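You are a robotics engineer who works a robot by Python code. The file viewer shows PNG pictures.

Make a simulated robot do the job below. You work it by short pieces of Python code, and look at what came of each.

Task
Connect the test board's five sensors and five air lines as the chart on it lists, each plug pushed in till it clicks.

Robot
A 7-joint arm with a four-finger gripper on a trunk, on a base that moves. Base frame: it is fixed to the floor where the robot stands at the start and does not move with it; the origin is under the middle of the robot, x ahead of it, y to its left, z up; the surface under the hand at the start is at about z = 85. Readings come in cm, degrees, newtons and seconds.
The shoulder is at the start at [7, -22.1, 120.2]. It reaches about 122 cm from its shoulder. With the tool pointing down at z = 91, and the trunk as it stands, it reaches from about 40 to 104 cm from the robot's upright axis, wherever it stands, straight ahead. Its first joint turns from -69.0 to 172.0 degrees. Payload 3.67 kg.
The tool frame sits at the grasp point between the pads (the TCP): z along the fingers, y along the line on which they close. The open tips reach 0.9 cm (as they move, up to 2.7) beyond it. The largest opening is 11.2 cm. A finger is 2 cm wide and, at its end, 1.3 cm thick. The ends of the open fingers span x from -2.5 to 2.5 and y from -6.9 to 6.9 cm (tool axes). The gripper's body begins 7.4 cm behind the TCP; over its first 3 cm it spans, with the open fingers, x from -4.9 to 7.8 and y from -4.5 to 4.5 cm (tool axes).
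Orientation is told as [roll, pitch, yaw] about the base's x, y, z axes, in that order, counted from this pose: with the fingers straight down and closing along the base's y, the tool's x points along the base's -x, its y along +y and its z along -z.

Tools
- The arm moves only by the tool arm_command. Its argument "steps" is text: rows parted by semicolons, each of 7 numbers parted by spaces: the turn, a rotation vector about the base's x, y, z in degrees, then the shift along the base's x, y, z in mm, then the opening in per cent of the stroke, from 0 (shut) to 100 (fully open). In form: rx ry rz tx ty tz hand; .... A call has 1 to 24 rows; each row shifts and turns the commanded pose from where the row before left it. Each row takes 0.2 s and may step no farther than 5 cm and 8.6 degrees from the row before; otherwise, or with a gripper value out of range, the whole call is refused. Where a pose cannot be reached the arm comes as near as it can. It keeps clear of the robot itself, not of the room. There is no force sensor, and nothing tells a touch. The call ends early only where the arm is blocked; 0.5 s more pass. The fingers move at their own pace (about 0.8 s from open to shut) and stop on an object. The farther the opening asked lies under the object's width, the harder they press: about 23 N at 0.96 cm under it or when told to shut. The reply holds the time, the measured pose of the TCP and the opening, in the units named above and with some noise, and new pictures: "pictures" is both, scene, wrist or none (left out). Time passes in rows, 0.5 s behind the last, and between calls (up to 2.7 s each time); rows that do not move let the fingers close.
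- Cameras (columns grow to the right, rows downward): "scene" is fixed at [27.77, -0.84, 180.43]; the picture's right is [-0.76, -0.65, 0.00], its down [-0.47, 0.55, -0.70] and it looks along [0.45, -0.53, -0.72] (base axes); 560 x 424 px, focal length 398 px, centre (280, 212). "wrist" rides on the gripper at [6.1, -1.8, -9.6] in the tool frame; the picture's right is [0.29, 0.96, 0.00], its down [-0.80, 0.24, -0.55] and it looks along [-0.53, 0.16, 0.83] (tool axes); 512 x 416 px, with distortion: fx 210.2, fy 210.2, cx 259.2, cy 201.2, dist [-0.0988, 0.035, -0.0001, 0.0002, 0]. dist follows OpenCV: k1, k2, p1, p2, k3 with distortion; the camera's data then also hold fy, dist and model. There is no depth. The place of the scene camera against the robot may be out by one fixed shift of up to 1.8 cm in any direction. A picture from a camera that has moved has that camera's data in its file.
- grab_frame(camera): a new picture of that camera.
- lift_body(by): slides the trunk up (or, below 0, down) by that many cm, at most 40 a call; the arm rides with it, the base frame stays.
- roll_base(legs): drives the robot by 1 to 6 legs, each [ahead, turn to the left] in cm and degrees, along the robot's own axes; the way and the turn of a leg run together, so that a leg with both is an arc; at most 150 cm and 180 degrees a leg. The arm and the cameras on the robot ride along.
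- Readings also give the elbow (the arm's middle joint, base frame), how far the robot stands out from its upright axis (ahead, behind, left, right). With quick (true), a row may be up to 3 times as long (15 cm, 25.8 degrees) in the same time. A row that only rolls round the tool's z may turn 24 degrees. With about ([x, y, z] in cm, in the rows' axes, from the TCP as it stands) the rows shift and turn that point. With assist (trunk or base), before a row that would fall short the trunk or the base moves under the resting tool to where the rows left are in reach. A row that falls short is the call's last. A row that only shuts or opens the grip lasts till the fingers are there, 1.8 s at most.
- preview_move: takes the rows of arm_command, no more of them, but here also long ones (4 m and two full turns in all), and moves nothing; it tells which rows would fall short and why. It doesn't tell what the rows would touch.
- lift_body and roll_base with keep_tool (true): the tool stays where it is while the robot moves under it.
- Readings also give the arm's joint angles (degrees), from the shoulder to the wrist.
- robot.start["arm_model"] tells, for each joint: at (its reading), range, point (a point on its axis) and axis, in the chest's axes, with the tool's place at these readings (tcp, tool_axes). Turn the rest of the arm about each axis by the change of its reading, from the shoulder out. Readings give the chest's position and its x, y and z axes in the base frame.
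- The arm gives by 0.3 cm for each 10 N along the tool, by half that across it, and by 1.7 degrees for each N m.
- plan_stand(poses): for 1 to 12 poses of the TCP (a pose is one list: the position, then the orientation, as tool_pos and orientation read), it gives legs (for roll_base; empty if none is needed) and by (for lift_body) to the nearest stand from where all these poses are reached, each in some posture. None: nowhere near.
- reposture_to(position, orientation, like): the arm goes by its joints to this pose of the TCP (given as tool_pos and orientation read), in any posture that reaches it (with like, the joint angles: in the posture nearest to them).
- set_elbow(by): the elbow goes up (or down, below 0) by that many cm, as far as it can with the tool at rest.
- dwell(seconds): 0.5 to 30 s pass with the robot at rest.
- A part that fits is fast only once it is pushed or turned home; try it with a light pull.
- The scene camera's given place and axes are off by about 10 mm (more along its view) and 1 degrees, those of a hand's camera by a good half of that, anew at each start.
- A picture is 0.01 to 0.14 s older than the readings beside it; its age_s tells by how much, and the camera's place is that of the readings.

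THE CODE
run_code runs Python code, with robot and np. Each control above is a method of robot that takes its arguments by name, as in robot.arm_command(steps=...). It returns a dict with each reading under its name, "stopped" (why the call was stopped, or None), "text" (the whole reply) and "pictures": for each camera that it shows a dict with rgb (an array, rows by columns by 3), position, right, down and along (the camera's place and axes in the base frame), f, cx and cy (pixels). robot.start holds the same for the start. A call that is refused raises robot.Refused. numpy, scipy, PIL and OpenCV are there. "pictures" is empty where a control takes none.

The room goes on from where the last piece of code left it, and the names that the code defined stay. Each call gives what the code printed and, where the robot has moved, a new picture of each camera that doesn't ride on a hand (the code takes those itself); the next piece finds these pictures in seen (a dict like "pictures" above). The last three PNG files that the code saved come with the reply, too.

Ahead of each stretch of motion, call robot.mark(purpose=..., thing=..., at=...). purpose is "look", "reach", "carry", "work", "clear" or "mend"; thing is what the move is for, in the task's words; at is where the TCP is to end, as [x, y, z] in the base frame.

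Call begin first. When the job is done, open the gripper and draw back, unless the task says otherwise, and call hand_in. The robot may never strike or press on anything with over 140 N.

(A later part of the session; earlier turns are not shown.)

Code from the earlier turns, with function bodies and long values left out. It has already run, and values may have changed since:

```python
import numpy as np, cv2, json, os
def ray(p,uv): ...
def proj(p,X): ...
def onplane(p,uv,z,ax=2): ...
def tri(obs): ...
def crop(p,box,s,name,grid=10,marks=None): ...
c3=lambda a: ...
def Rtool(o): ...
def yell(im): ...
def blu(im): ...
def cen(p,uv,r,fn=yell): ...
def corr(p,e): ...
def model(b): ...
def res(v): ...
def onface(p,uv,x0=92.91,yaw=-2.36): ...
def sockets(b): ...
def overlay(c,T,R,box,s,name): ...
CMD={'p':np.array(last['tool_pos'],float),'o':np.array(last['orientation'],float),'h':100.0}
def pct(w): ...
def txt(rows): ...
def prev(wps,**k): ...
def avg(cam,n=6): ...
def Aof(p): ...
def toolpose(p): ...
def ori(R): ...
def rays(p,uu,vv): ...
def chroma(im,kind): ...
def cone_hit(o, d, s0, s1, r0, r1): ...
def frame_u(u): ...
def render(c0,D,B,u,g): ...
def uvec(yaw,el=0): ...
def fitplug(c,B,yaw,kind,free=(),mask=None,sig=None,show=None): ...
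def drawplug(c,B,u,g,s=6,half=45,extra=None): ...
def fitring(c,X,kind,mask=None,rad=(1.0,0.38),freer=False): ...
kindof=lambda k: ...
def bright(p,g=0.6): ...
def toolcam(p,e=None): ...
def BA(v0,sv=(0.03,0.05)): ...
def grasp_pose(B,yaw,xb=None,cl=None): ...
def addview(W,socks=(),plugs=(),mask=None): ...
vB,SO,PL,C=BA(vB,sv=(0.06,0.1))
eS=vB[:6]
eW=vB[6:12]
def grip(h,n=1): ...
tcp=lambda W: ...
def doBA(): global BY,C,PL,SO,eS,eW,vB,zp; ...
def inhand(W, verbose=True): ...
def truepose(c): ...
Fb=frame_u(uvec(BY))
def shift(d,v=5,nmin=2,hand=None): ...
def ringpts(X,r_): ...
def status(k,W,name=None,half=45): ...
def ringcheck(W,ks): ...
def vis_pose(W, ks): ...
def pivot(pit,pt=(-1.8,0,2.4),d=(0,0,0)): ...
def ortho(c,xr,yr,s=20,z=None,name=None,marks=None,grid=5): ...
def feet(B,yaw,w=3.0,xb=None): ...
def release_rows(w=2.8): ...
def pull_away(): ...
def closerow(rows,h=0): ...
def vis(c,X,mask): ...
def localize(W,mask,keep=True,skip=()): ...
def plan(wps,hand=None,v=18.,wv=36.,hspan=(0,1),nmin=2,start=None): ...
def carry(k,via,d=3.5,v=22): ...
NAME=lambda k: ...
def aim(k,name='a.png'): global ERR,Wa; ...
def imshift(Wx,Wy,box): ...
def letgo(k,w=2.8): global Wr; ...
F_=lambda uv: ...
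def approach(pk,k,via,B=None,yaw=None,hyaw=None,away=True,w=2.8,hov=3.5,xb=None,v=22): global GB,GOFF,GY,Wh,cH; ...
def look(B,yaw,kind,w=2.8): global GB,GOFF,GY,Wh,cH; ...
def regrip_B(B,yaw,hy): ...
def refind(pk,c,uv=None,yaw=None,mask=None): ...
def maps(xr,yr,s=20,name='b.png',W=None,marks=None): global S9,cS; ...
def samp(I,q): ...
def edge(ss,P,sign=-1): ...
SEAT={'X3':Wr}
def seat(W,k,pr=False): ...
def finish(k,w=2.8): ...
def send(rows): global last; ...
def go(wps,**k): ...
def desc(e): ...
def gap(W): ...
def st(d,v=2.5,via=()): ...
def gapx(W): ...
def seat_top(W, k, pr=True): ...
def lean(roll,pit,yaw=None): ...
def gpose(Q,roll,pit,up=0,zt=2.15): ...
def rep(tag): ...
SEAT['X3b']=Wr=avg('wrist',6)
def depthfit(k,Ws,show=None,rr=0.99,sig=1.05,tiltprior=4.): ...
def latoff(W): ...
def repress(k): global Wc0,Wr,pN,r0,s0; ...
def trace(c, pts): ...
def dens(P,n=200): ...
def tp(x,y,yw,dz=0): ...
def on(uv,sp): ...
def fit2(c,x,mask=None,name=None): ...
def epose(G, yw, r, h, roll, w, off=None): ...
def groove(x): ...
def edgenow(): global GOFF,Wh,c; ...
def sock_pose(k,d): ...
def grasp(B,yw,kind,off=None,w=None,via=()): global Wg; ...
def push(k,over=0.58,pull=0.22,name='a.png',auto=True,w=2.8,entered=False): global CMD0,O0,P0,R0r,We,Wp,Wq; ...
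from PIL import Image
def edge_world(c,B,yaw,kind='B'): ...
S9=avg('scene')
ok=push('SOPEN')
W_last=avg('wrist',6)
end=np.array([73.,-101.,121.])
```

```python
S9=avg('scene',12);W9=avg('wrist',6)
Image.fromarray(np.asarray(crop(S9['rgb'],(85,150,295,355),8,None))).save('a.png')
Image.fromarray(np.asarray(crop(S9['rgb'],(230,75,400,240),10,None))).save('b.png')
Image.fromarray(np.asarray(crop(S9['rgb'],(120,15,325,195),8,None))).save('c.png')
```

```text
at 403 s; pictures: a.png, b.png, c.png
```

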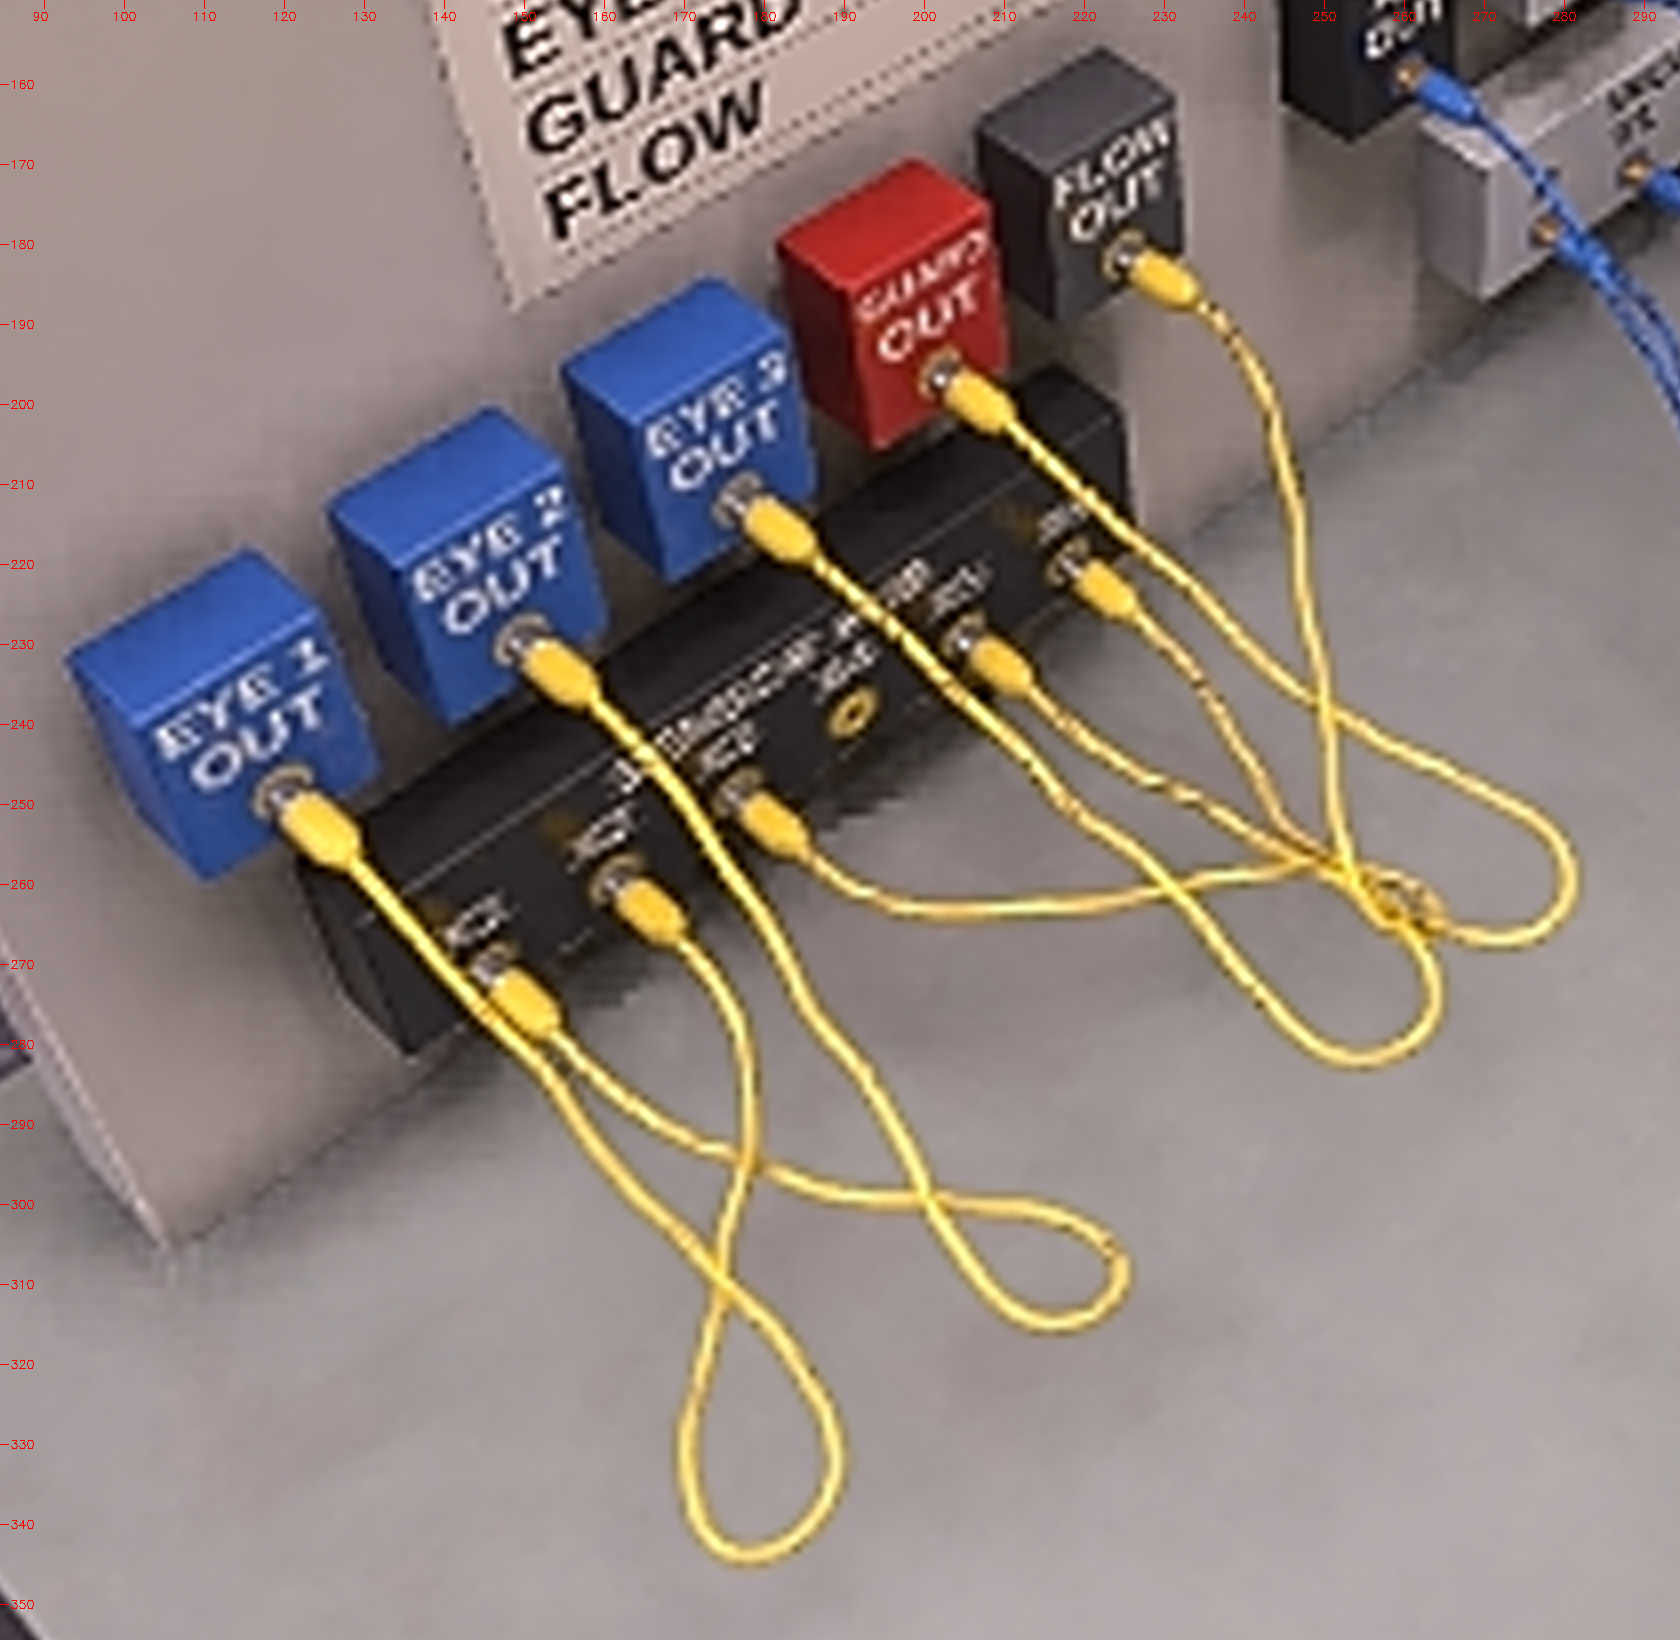

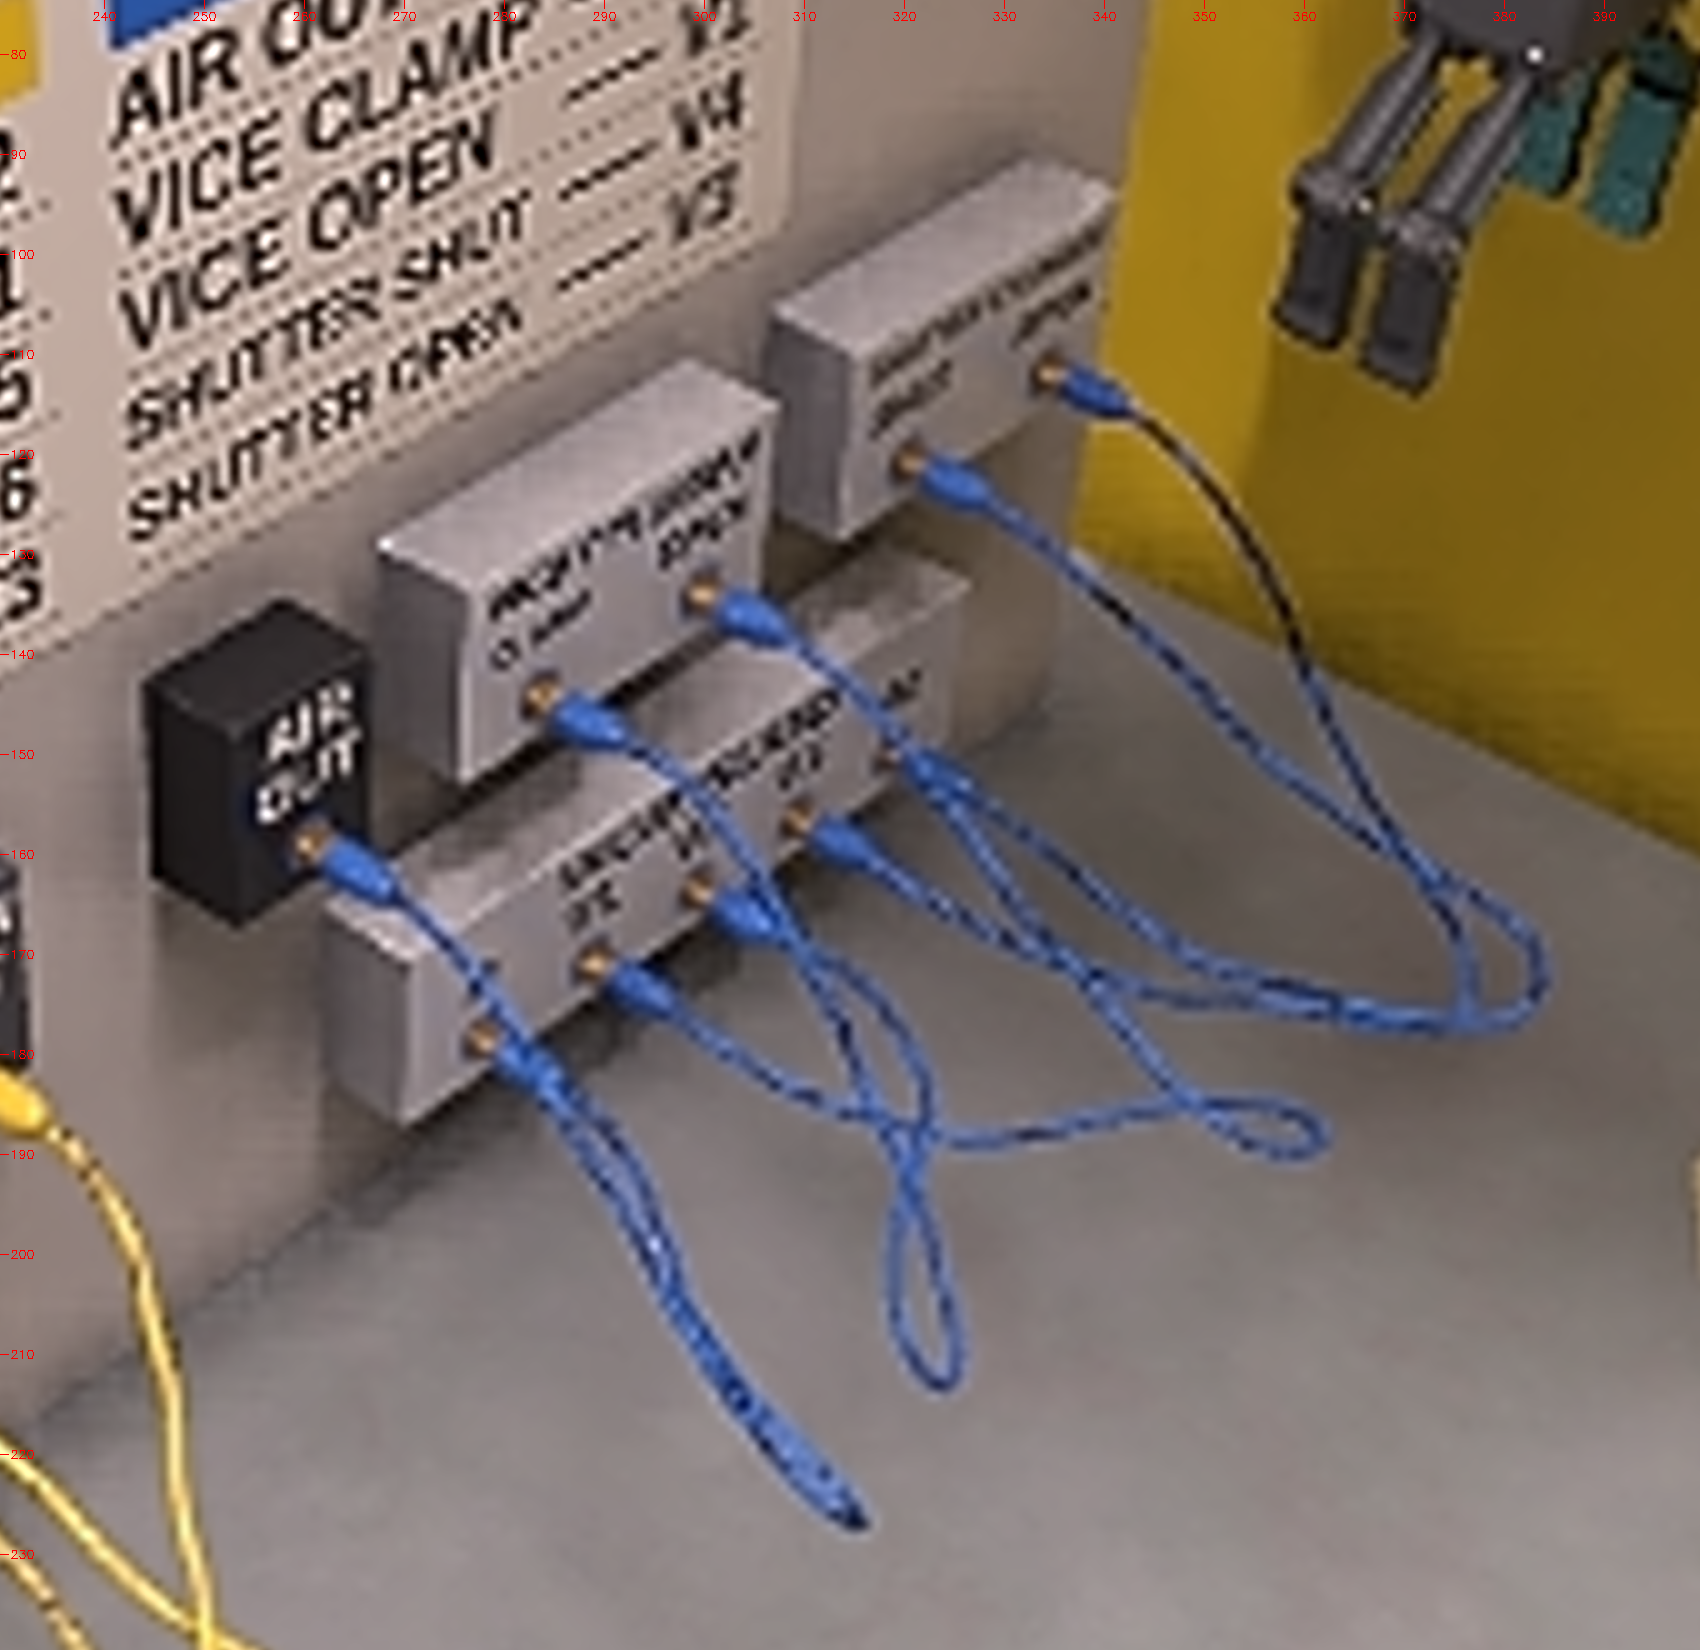

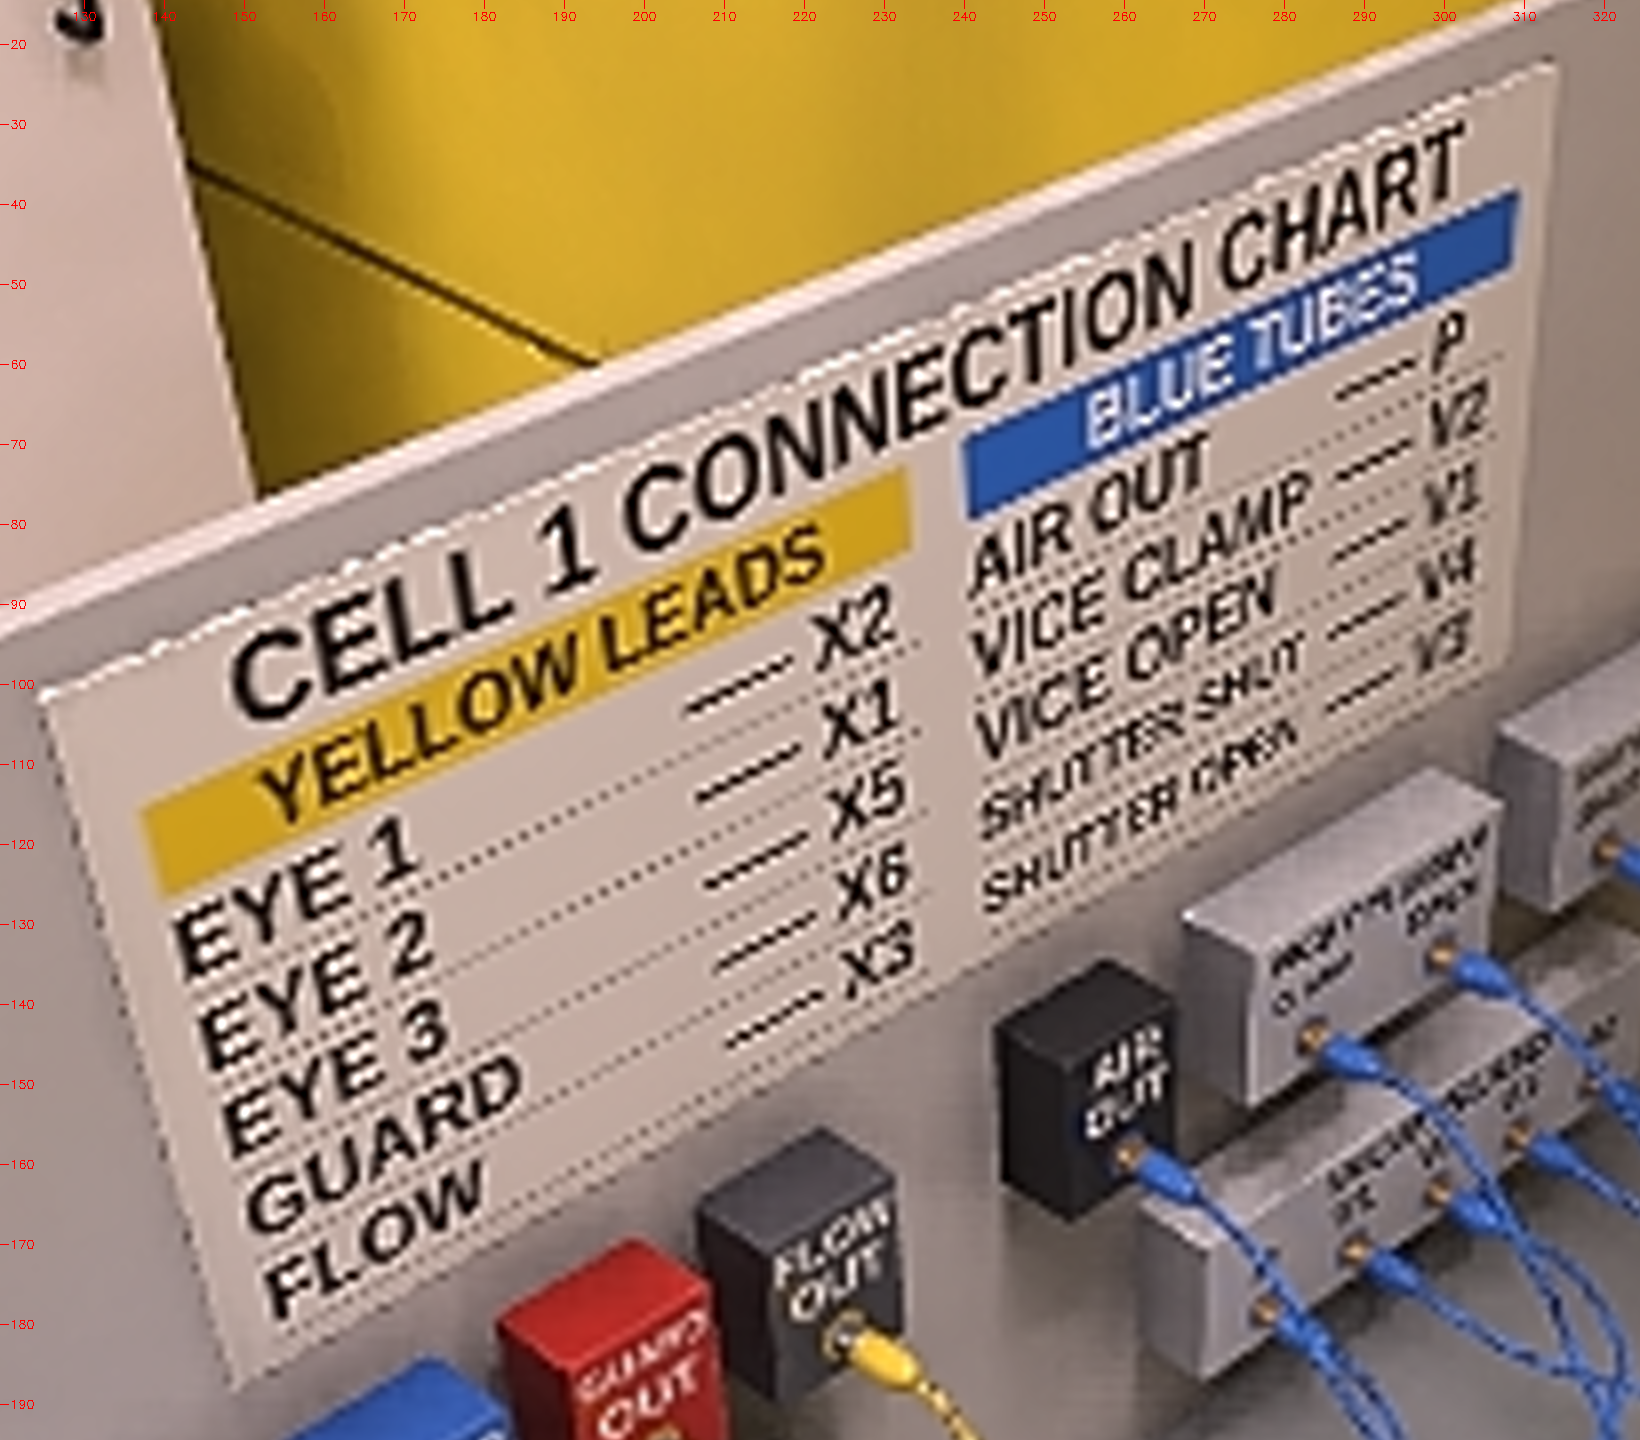

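```python
Image.fromarray(bright(W9,0.8) if isinstance(bright(W9,0.8),np.ndarray) else W9['rgb']).resize((1536,1248),Image.LANCZOS).save('a.png')
def tiles(W,keys,half=16,s=10):
    c=corr(W,eW);out=[]
    for k in keys:
        q=proj(c,np.array([SO[k]-1.2*Fb[:,0]]))[0];x,y=int(round(q[0])),int(round(q[1]))
        im=np.pad(bright(W,0.7),((60,60),(60,60),(0,0)))
        x=int(np.clip(x,-30,540));y=int(np.clip(y,-30,440))
        t=cv2.resize(im[y+60-half:y+60+half,x+60-half:x+60+half],None,fx=s,fy=s,interpolation=cv2.INTER_CUBIC).copy()
        cv2.putText(t,k,(4,22),cv2.FONT_HERSHEY_SIMPLEX,0.8,(255,0,0),2);out.append(t)
    return np.hstack(out)
Image.fromarray(np.vstack([tiles(W9,['P','V1','V2','V3','V4']),tiles(W9,['AIR','CLAMP','VOPEN','SHUT','SOPEN']),tiles(W_last,['P','V1','V2','V3','V4']),tiles(W_last,['AIR','CLAMP','VOPEN','SHUT','SOPEN'])])).save('b.png')
```

```text
Traceback (most recent call last):
  File "code167", line 11, in <module>
    Image.fromarray(np.vstack([tiles(W9,['P','V1','V2','V3','V4']),tiles(W9,['AIR','CLAMP','VOPEN','SHUT','SOPEN']),tiles(W_last,['P','V1','V2','V3','V4']),tiles(W_last,['AIR','CLAMP','VOPEN','SHUT','SOPEN'])])).save('b.png')
                               ~~~~~^^^^^^^^^^^^^^^^^^^^^^^^^^^^^^
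  File "code167", line 5, in tiles
    q=proj(c,np.array([SO[k]-1.2*Fb[:,0]]))[0];x,y=int(round(q[0])),int(round(q[1]))
                                                             ~^^^
IndexError: invalid index to scalar variable.
at 403 s; pictures: a.png
```

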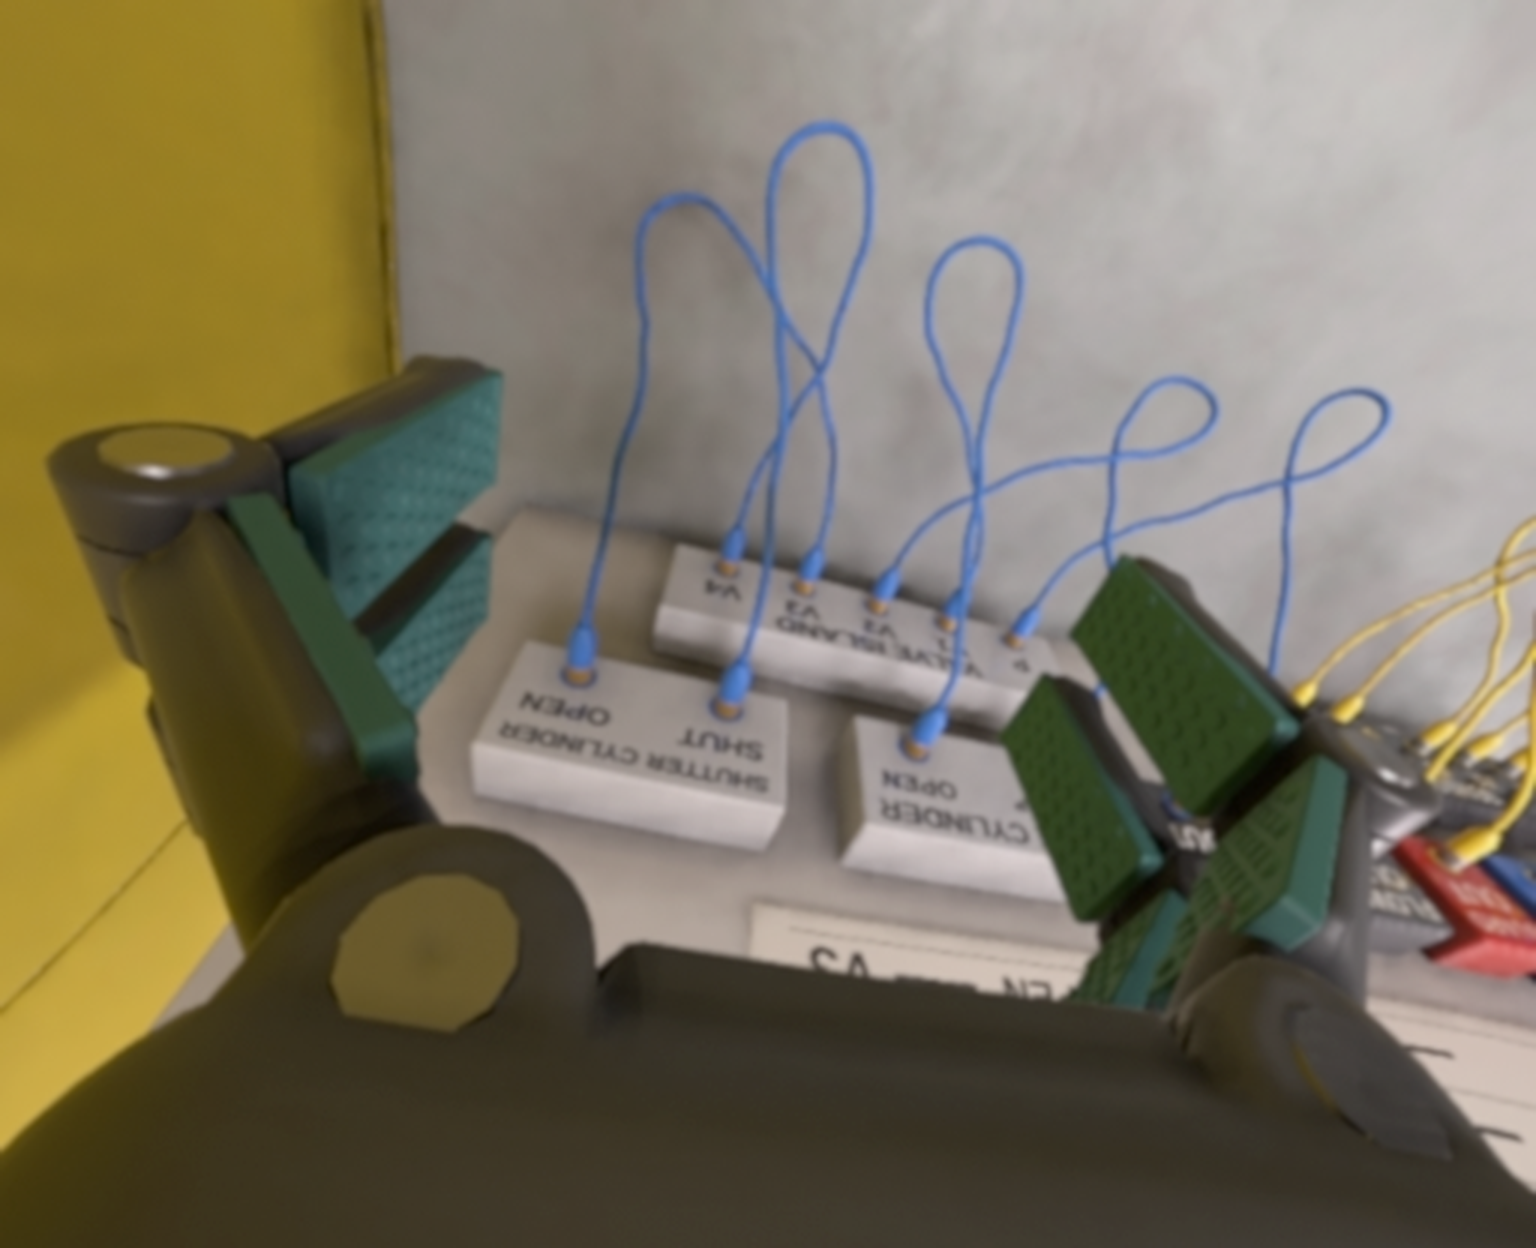

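```python
def tiles(W,keys,half=18,s=9):
    c=corr(W,eW);out=[]
    for k in keys:
        q=np.ravel(proj(c,np.array([SO[k]-1.2*Fb[:,0]])));x,y=int(round(q[0])),int(round(q[1]))
        im=np.pad(bright(W,0.7),((60,60),(60,60),(0,0)))
        x=int(np.clip(x,-30,540));y=int(np.clip(y,-30,440))
        t=cv2.resize(im[y+60-half:y+60+half,x+60-half:x+60+half],None,fx=s,fy=s,interpolation=cv2.INTER_CUBIC).copy()
        cv2.putText(t,k,(4,22),cv2.FONT_HERSHEY_SIMPLEX,0.8,(255,0,0),2);out.append(t)
    return np.hstack(out)
lo=['P','V1','V2','V3','V4'];up=['AIR','CLAMP','VOPEN','SHUT','SOPEN']
Image.fromarray(np.vstack([tiles(W9,lo),tiles(W9,up),tiles(W_last,lo),tiles(W_last,up),tiles(SEAT['SHUT'],up)])).save('b.png')
# body edge from face, seen in the scene picture (same method for all 20)
cS=corr(S9,eS)
for k in ['EYE1','EYE2','EYE3','GUARD','FLOW','X1','X2','X3','X5','X6']+lo+up:
    im=S9['rgb'].astype(np.float32);I=yell(im) if kindof(k)=='Y' else blu(im)
    ss=np.linspace(2.6,5.0,60)
    try:
        sh=[];
        P=np.mean([samp(I,proj(cS,SO[k]+dy*Fb[:,1]-np.outer(np.linspace(0.0,2.2,45),Fb[:,0]))) for dy in(-0.2,0,0.2)],0)
        x=np.linspace(0,2.2,45);i0=np.argmin(P[:30]);th=0.5*(P[i0]+P[-6:].mean());j=i0+np.argmax(P[i0:]>th)
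        print(k,round(float(np.interp(th,P[j-1:j+1],x[j-1:j+1])),2),end=' | ')
    except Exception as e: print(k,'fail',e)
```

```text
EYE1 1.67 | EYE2 1.98 | EYE3 1.4 | GUARD 1.4 | FLOW 1.4 | X1 1.77 | X2 1.4 | X3 2.03 | X5 1.4 | X6 1.4 | P 1.4 | V1 1.4 | V2 1.4 | V3 1.4 | V4 1.92 | AIR 2.08 | CLAMP 1.4 | VOPEN 1.4 | SHUT 1.4 | SOPEN 1.4 |
at 403 s; pictures: b.png
```

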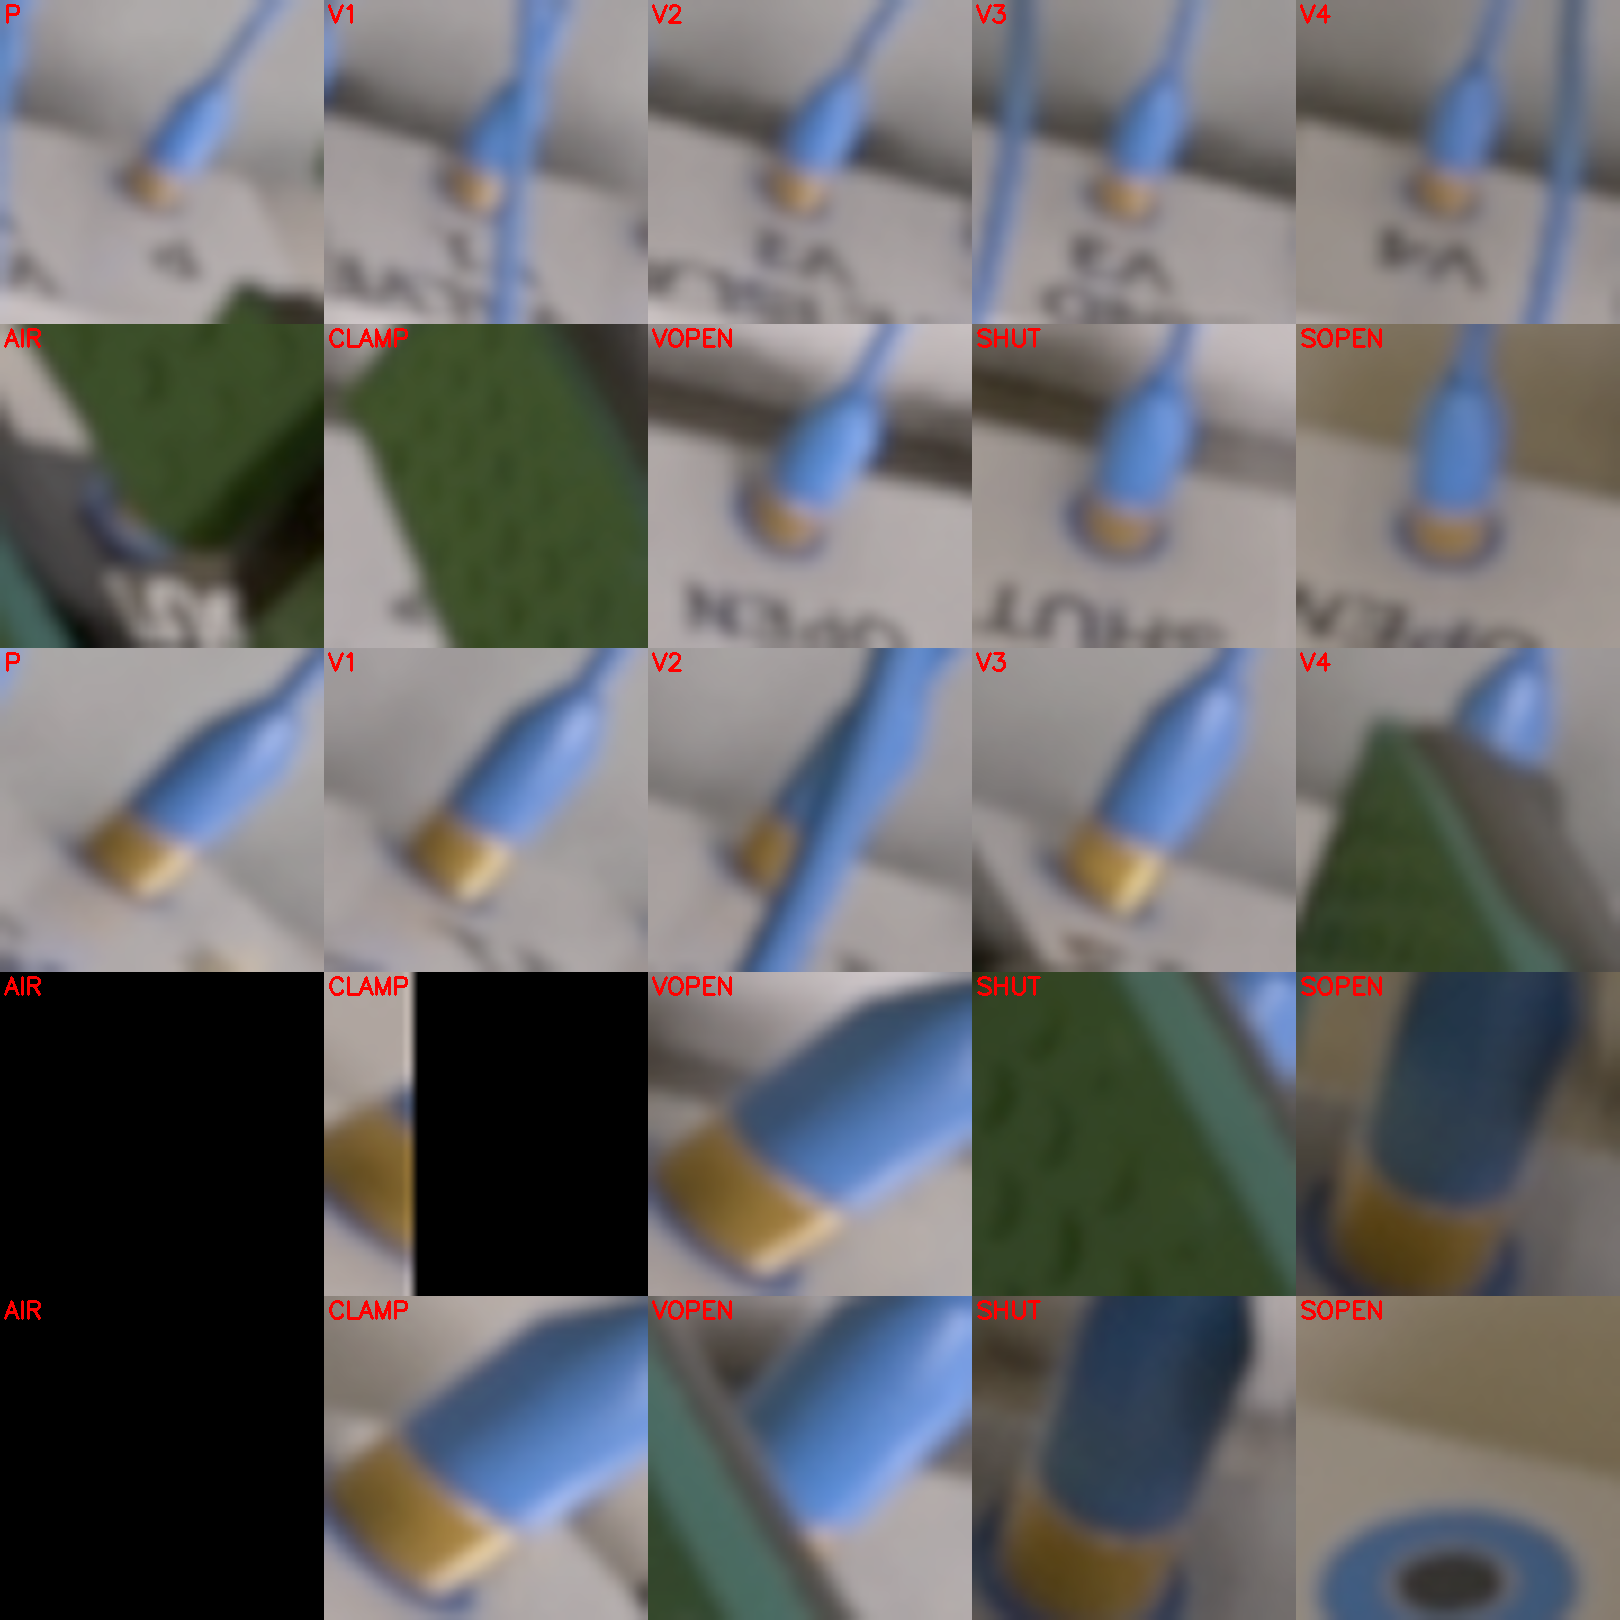

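```python
def seatS(c,k):
    im=c['rgb'].astype(np.float32);I=yell(im) if kindof(k)=='Y' else blu(im);X=SO[k];n=Fb[:,0]
    d=c['position']-X;a0=np.arctan2(d@Fb[:,1],d[2]);ss=np.linspace(0.3,2.2,77)
    P=np.mean([samp(I,proj(c,X+0.7*(np.cos(a0+a)*Fb[:,2]+np.sin(a0+a)*Fb[:,1])-np.outer(ss,n))) for a in(-0.4,0,0.4)],0)
    i0=np.argmin(P[:40]);th=0.5*(P[i0]+P[i0:].max());j=i0+np.argmax(P[i0:]>th)
    return round(float(np.interp(th,P[j-1:j+1],ss[j-1:j+1])),2)
for grp in (['EYE1','EYE2','EYE3','GUARD','FLOW'],['X1','X2','X3','X5','X6'],up,lo):
    print({k:seatS(cS,k) for k in grp})
def tS(keys,half=9,s=18):
    out=[]
    for k in keys:
        q=np.ravel(proj(cS,np.array([SO[k]-1.4*Fb[:,0]])))
        Mx=np.array([[s,0,(half-q[0])*s],[0,s,(half-q[1])*s]],np.float32)
        t=cv2.warpAffine(S9['rgb'],Mx,(2*half*s,2*half*s),flags=cv2.INTER_CUBIC)
        d=cS['position']-SO[k];a0=np.arctan2(d@Fb[:,1],d[2])
        for a in np.linspace(-1.4,1.4,15):
            p=np.ravel(proj(cS,np.array([SO[k]-1.1*Fb[:,0]+0.72*(np.cos(a0+a)*Fb[:,2]+np.sin(a0+a)*Fb[:,1])])));cv2.circle(t,tuple(int(v) for v in Mx@np.r_[p,1]),1,(255,0,255),-1)
        cv2.putText(t,k,(4,22),cv2.FONT_HERSHEY_SIMPLEX,0.8,(255,0,0),2);out.append(t)
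    return np.hstack(out)
Image.fromarray(np.vstack([tS(g) for g in (['EYE1','EYE2','EYE3','GUARD','FLOW'],['X1','X2','X3','X5','X6'],up,lo)])).save('b.png')
```

```text
{'EYE1': 1.25, 'EYE2': 1.25, 'EYE3': 1.25, 'GUARD': 1.25, 'FLOW': 1.25}
{'X1': 1.25, 'X2': 1.25, 'X3': 1.25, 'X5': 1.25, 'X6': 1.25}
{'AIR': 1.25, 'CLAMP': 1.25, 'VOPEN': 1.25, 'SHUT': 1.25, 'SOPEN': 1.25}
{'P': 1.25, 'V1': 1.25, 'V2': 1.25, 'V3': 1.25, 'V4': 1.25}
at 403 s; pictures: b.png
```

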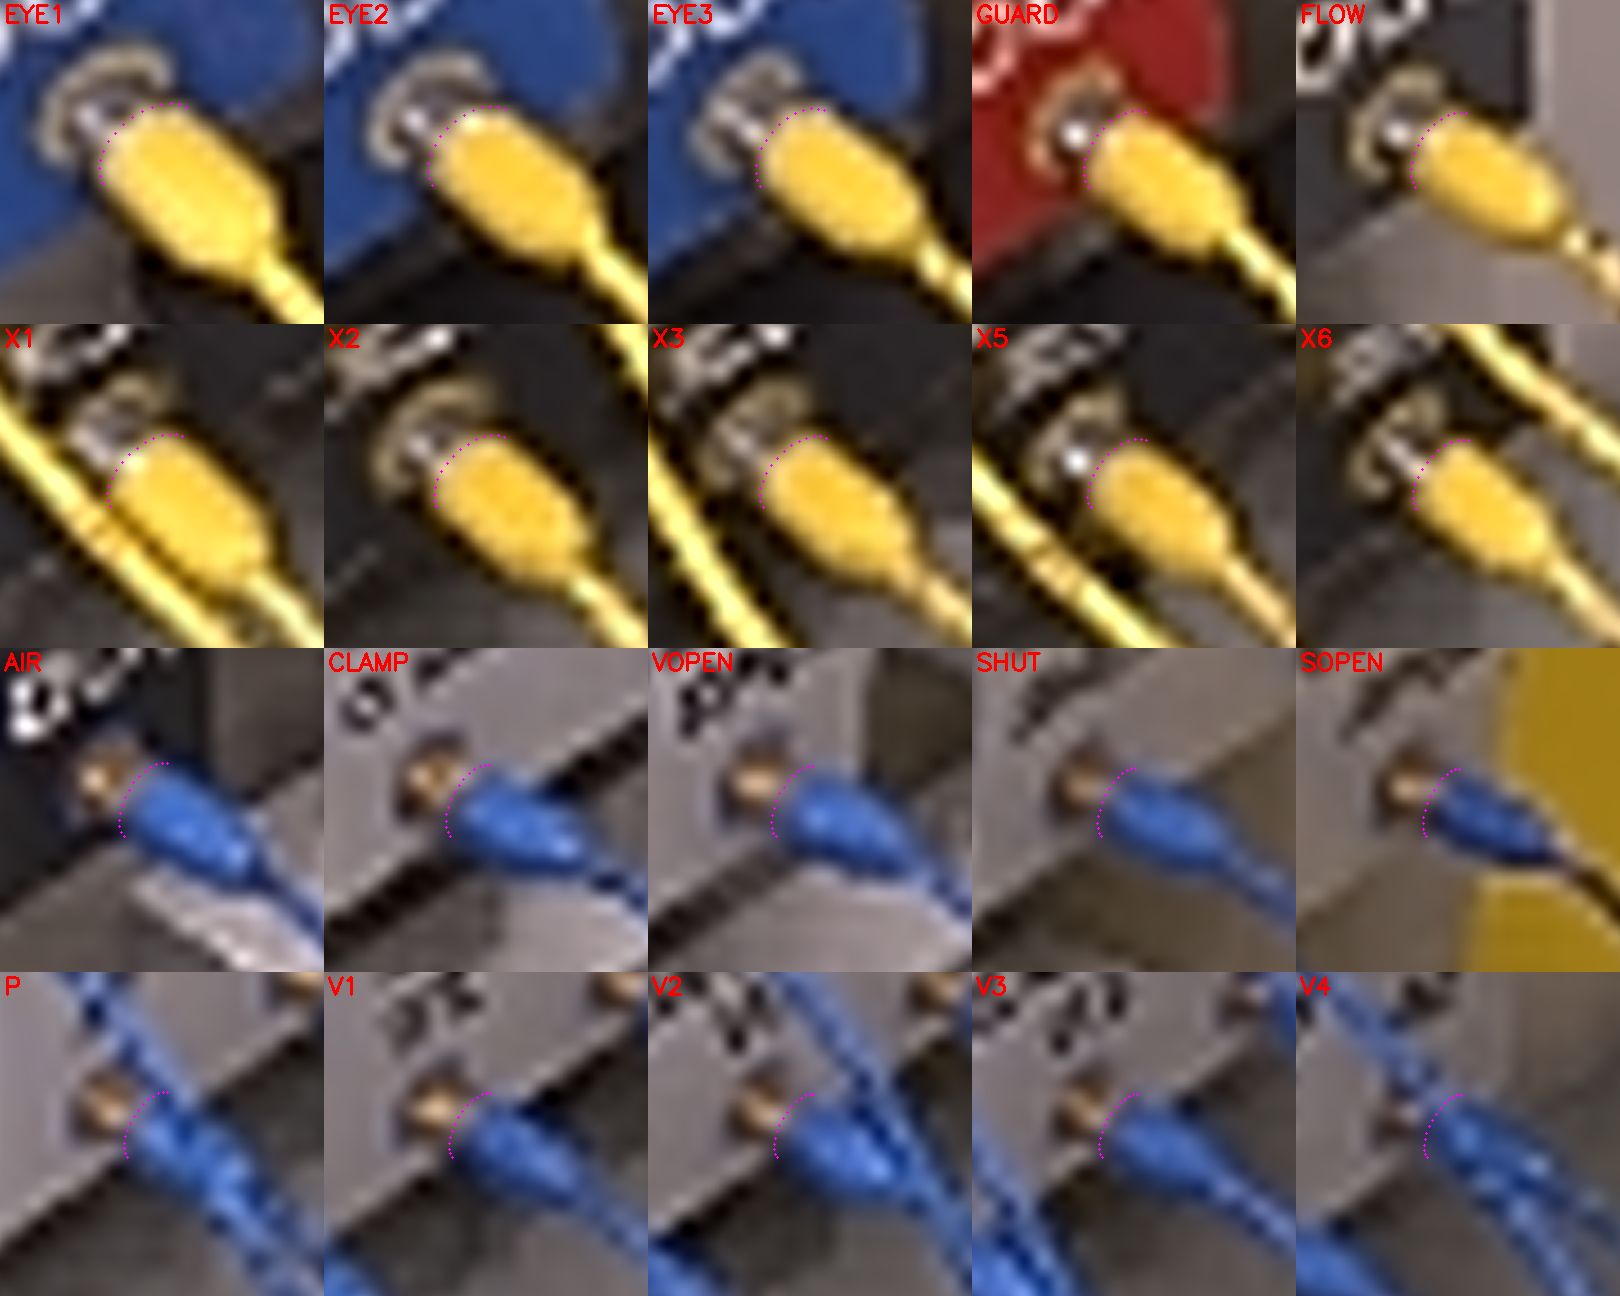

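```python
def seatS(c,k):
    im=c['rgb'].astype(np.float32);I=(im[...,0]+im[...,1])/2-im[...,2] if kindof(k)=='Y' else im[...,2]-im[...,0];X=SO[k];n=Fb[:,0]
    d=c['position']-X;a0=np.arctan2(d@Fb[:,1],d[2]);ss=np.linspace(0.3,2.2,77)
    P=np.mean([samp(np.ascontiguousarray(I),proj(c,X+0.7*(np.cos(a0+a)*Fb[:,2]+np.sin(a0+a)*Fb[:,1])-np.outer(ss,n))) for a in(-0.4,0,0.4)],0)
    i0=np.argmin(P[:40]);th=0.5*(P[i0]+P[i0:].max());j=i0+np.argmax(P[i0:]>th)
    return round(float(np.interp(th,P[j-1:j+1],ss[j-1:j+1])),2)
for grp in (['EYE1','EYE2','EYE3','GUARD','FLOW'],['X1','X2','X3','X5','X6'],up,lo):
    print({k:seatS(cS,k) for k in grp})
```

```text
{'EYE1': 1.25, 'EYE2': 1.25, 'EYE3': 1.25, 'GUARD': 1.25, 'FLOW': 1.25}
{'X1': 1.25, 'X2': 1.25, 'X3': 1.25, 'X5': 1.25, 'X6': 1.25}
{'AIR': 1.25, 'CLAMP': 1.25, 'VOPEN': 1.25, 'SHUT': 1.25, 'SOPEN': 1.25}
{'P': 1.25, 'V1': 1.25, 'V2': 1.25, 'V3': 1.25, 'V4': 1.25}
at 403 s; pictures: none, as the robot has not moved
```

```python
from scipy.ndimage import map_coordinates
def profS(c,k):
    im=c['rgb'].astype(float);I=(im[...,0]+im[...,1])/2-im[...,2] if kindof(k)=='Y' else im[...,2]-im[...,0];X=SO[k];n=Fb[:,0]
    d=c['position']-X;a0=np.arctan2(d@Fb[:,1],d[2]);ss=np.linspace(0.3,2.2,77);P=[]
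    for a in(-0.4,0,0.4):
        q=proj(c,X+0.7*(np.cos(a0+a)*Fb[:,2]+np.sin(a0+a)*Fb[:,1])-np.outer(ss,n));P.append(map_coordinates(I,[q[:,1],q[:,0]],order=1))
    return ss,np.mean(P,0)
ss_,P_=profS(cS,'EYE1');print(P_[::4].round(0))
for grp in (['EYE1','EYE2','EYE3','GUARD','FLOW'],['X1','X2','X3','X5','X6'],up,lo):
    r={}
    for k in grp:
        s_,P_=profS(cS,k);i0=int(np.argmin(P_[:32]));th=0.5*(P_[i0]+P_[i0:].max());j=i0+int(np.argmax(P_[i0:]>th))
        r[k]=round(float(s_[j-1]+(th-P_[j-1])/(P_[j]-P_[j-1])*(s_[j]-s_[j-1])),2)
    print(r)
```

```text
[ -18.  -15.  -12.  -10.  -11.  -18.  -29.  -42.  -60.  -79.  -99. -118. -136. -149. -157. -163. -168. -171. -170. -168.]
{'EYE1': 1.07, 'EYE2': 1.07, 'EYE3': 1.07, 'GUARD': 1.07, 'FLOW': 1.07}
{'X1': 1.07, 'X2': 1.07, 'X3': 1.07, 'X5': 1.07, 'X6': 1.07}
{'AIR': 1.07, 'CLAMP': 1.07, 'VOPEN': 1.07, 'SHUT': 1.07, 'SOPEN': 1.07}
{'P': 1.07, 'V1': 1.07, 'V2': 1.07, 'V3': 1.07, 'V4': 1.07}
at 403 s; pictures: none, as the robot has not moved
```

```python
print(kindof('EYE1'),kindof('AIR'),cS['rgb'][253,125],S9['rgb'][253,125])
def profS(c,k,yel):
    im=S9['rgb'].astype(float);I=(im[...,0]+im[...,1])/2-im[...,2] if yel else im[...,2]-im[...,0];X=SO[k];n=Fb[:,0]
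    d=c['position']-X;a0=np.arctan2(d@Fb[:,1],d[2]);ss=np.linspace(0.3,2.2,77);P=[]
    for a in(-0.4,0,0.4):
        q=proj(c,X+0.7*(np.cos(a0+a)*Fb[:,2]+np.sin(a0+a)*Fb[:,1])-np.outer(ss,n));P.append(map_coordinates(I,[q[:,1],q[:,0]],order=1))
    return ss,np.mean(P,0)
for grp,yel in ((['EYE1','EYE2','EYE3','GUARD','FLOW'],1),(['X1','X2','X3','X5','X6'],1),(up,0),(lo,0)):
    r={}
    for k in grp:
        s_,P_=profS(cS,k,yel);i0=int(np.argmin(P_[:32]));th=0.5*(P_[i0]+P_[i0:].max());j=i0+int(np.argmax(P_[i0:]>th))
        r[k]=round(float(s_[j-1]+(th-P_[j-1])/(P_[j]-P_[j-1])*(s_[j]-s_[j-1])),2)
    print(r,P_[::8].round(0))
```

```text
B Y [255 227  84] [255 227  84]
{'EYE1': 1.27, 'EYE2': 1.3, 'EYE3': 1.25, 'GUARD': 1.34, 'FLOW': 1.26} [ 20.  18.  22.  38.  62.  92. 119. 137. 147. 152.]
{'X1': 1.26, 'X2': 1.24, 'X3': 1.19, 'X5': 1.31, 'X6': 1.3} [ 26.  23.  26.  38.  60.  89. 115. 136. 150. 154.]
{'AIR': 1.24, 'CLAMP': 1.26, 'VOPEN': 1.26, 'SHUT': 1.24, 'SOPEN': 1.24} [-42. -46. -40. -26.  -4.  21.  44.  60.  69.  72.]
{'P': 1.14, 'V1': 1.29, 'V2': 1.28, 'V3': 1.25, 'V4': 1.07} [ 8. 13. 21. 35. 49. 63. 75. 82. 86. 86.]
at 403 s; pictures: none, as the robot has not moved
```

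Request:
hand_in()

```text
Handed in.
```

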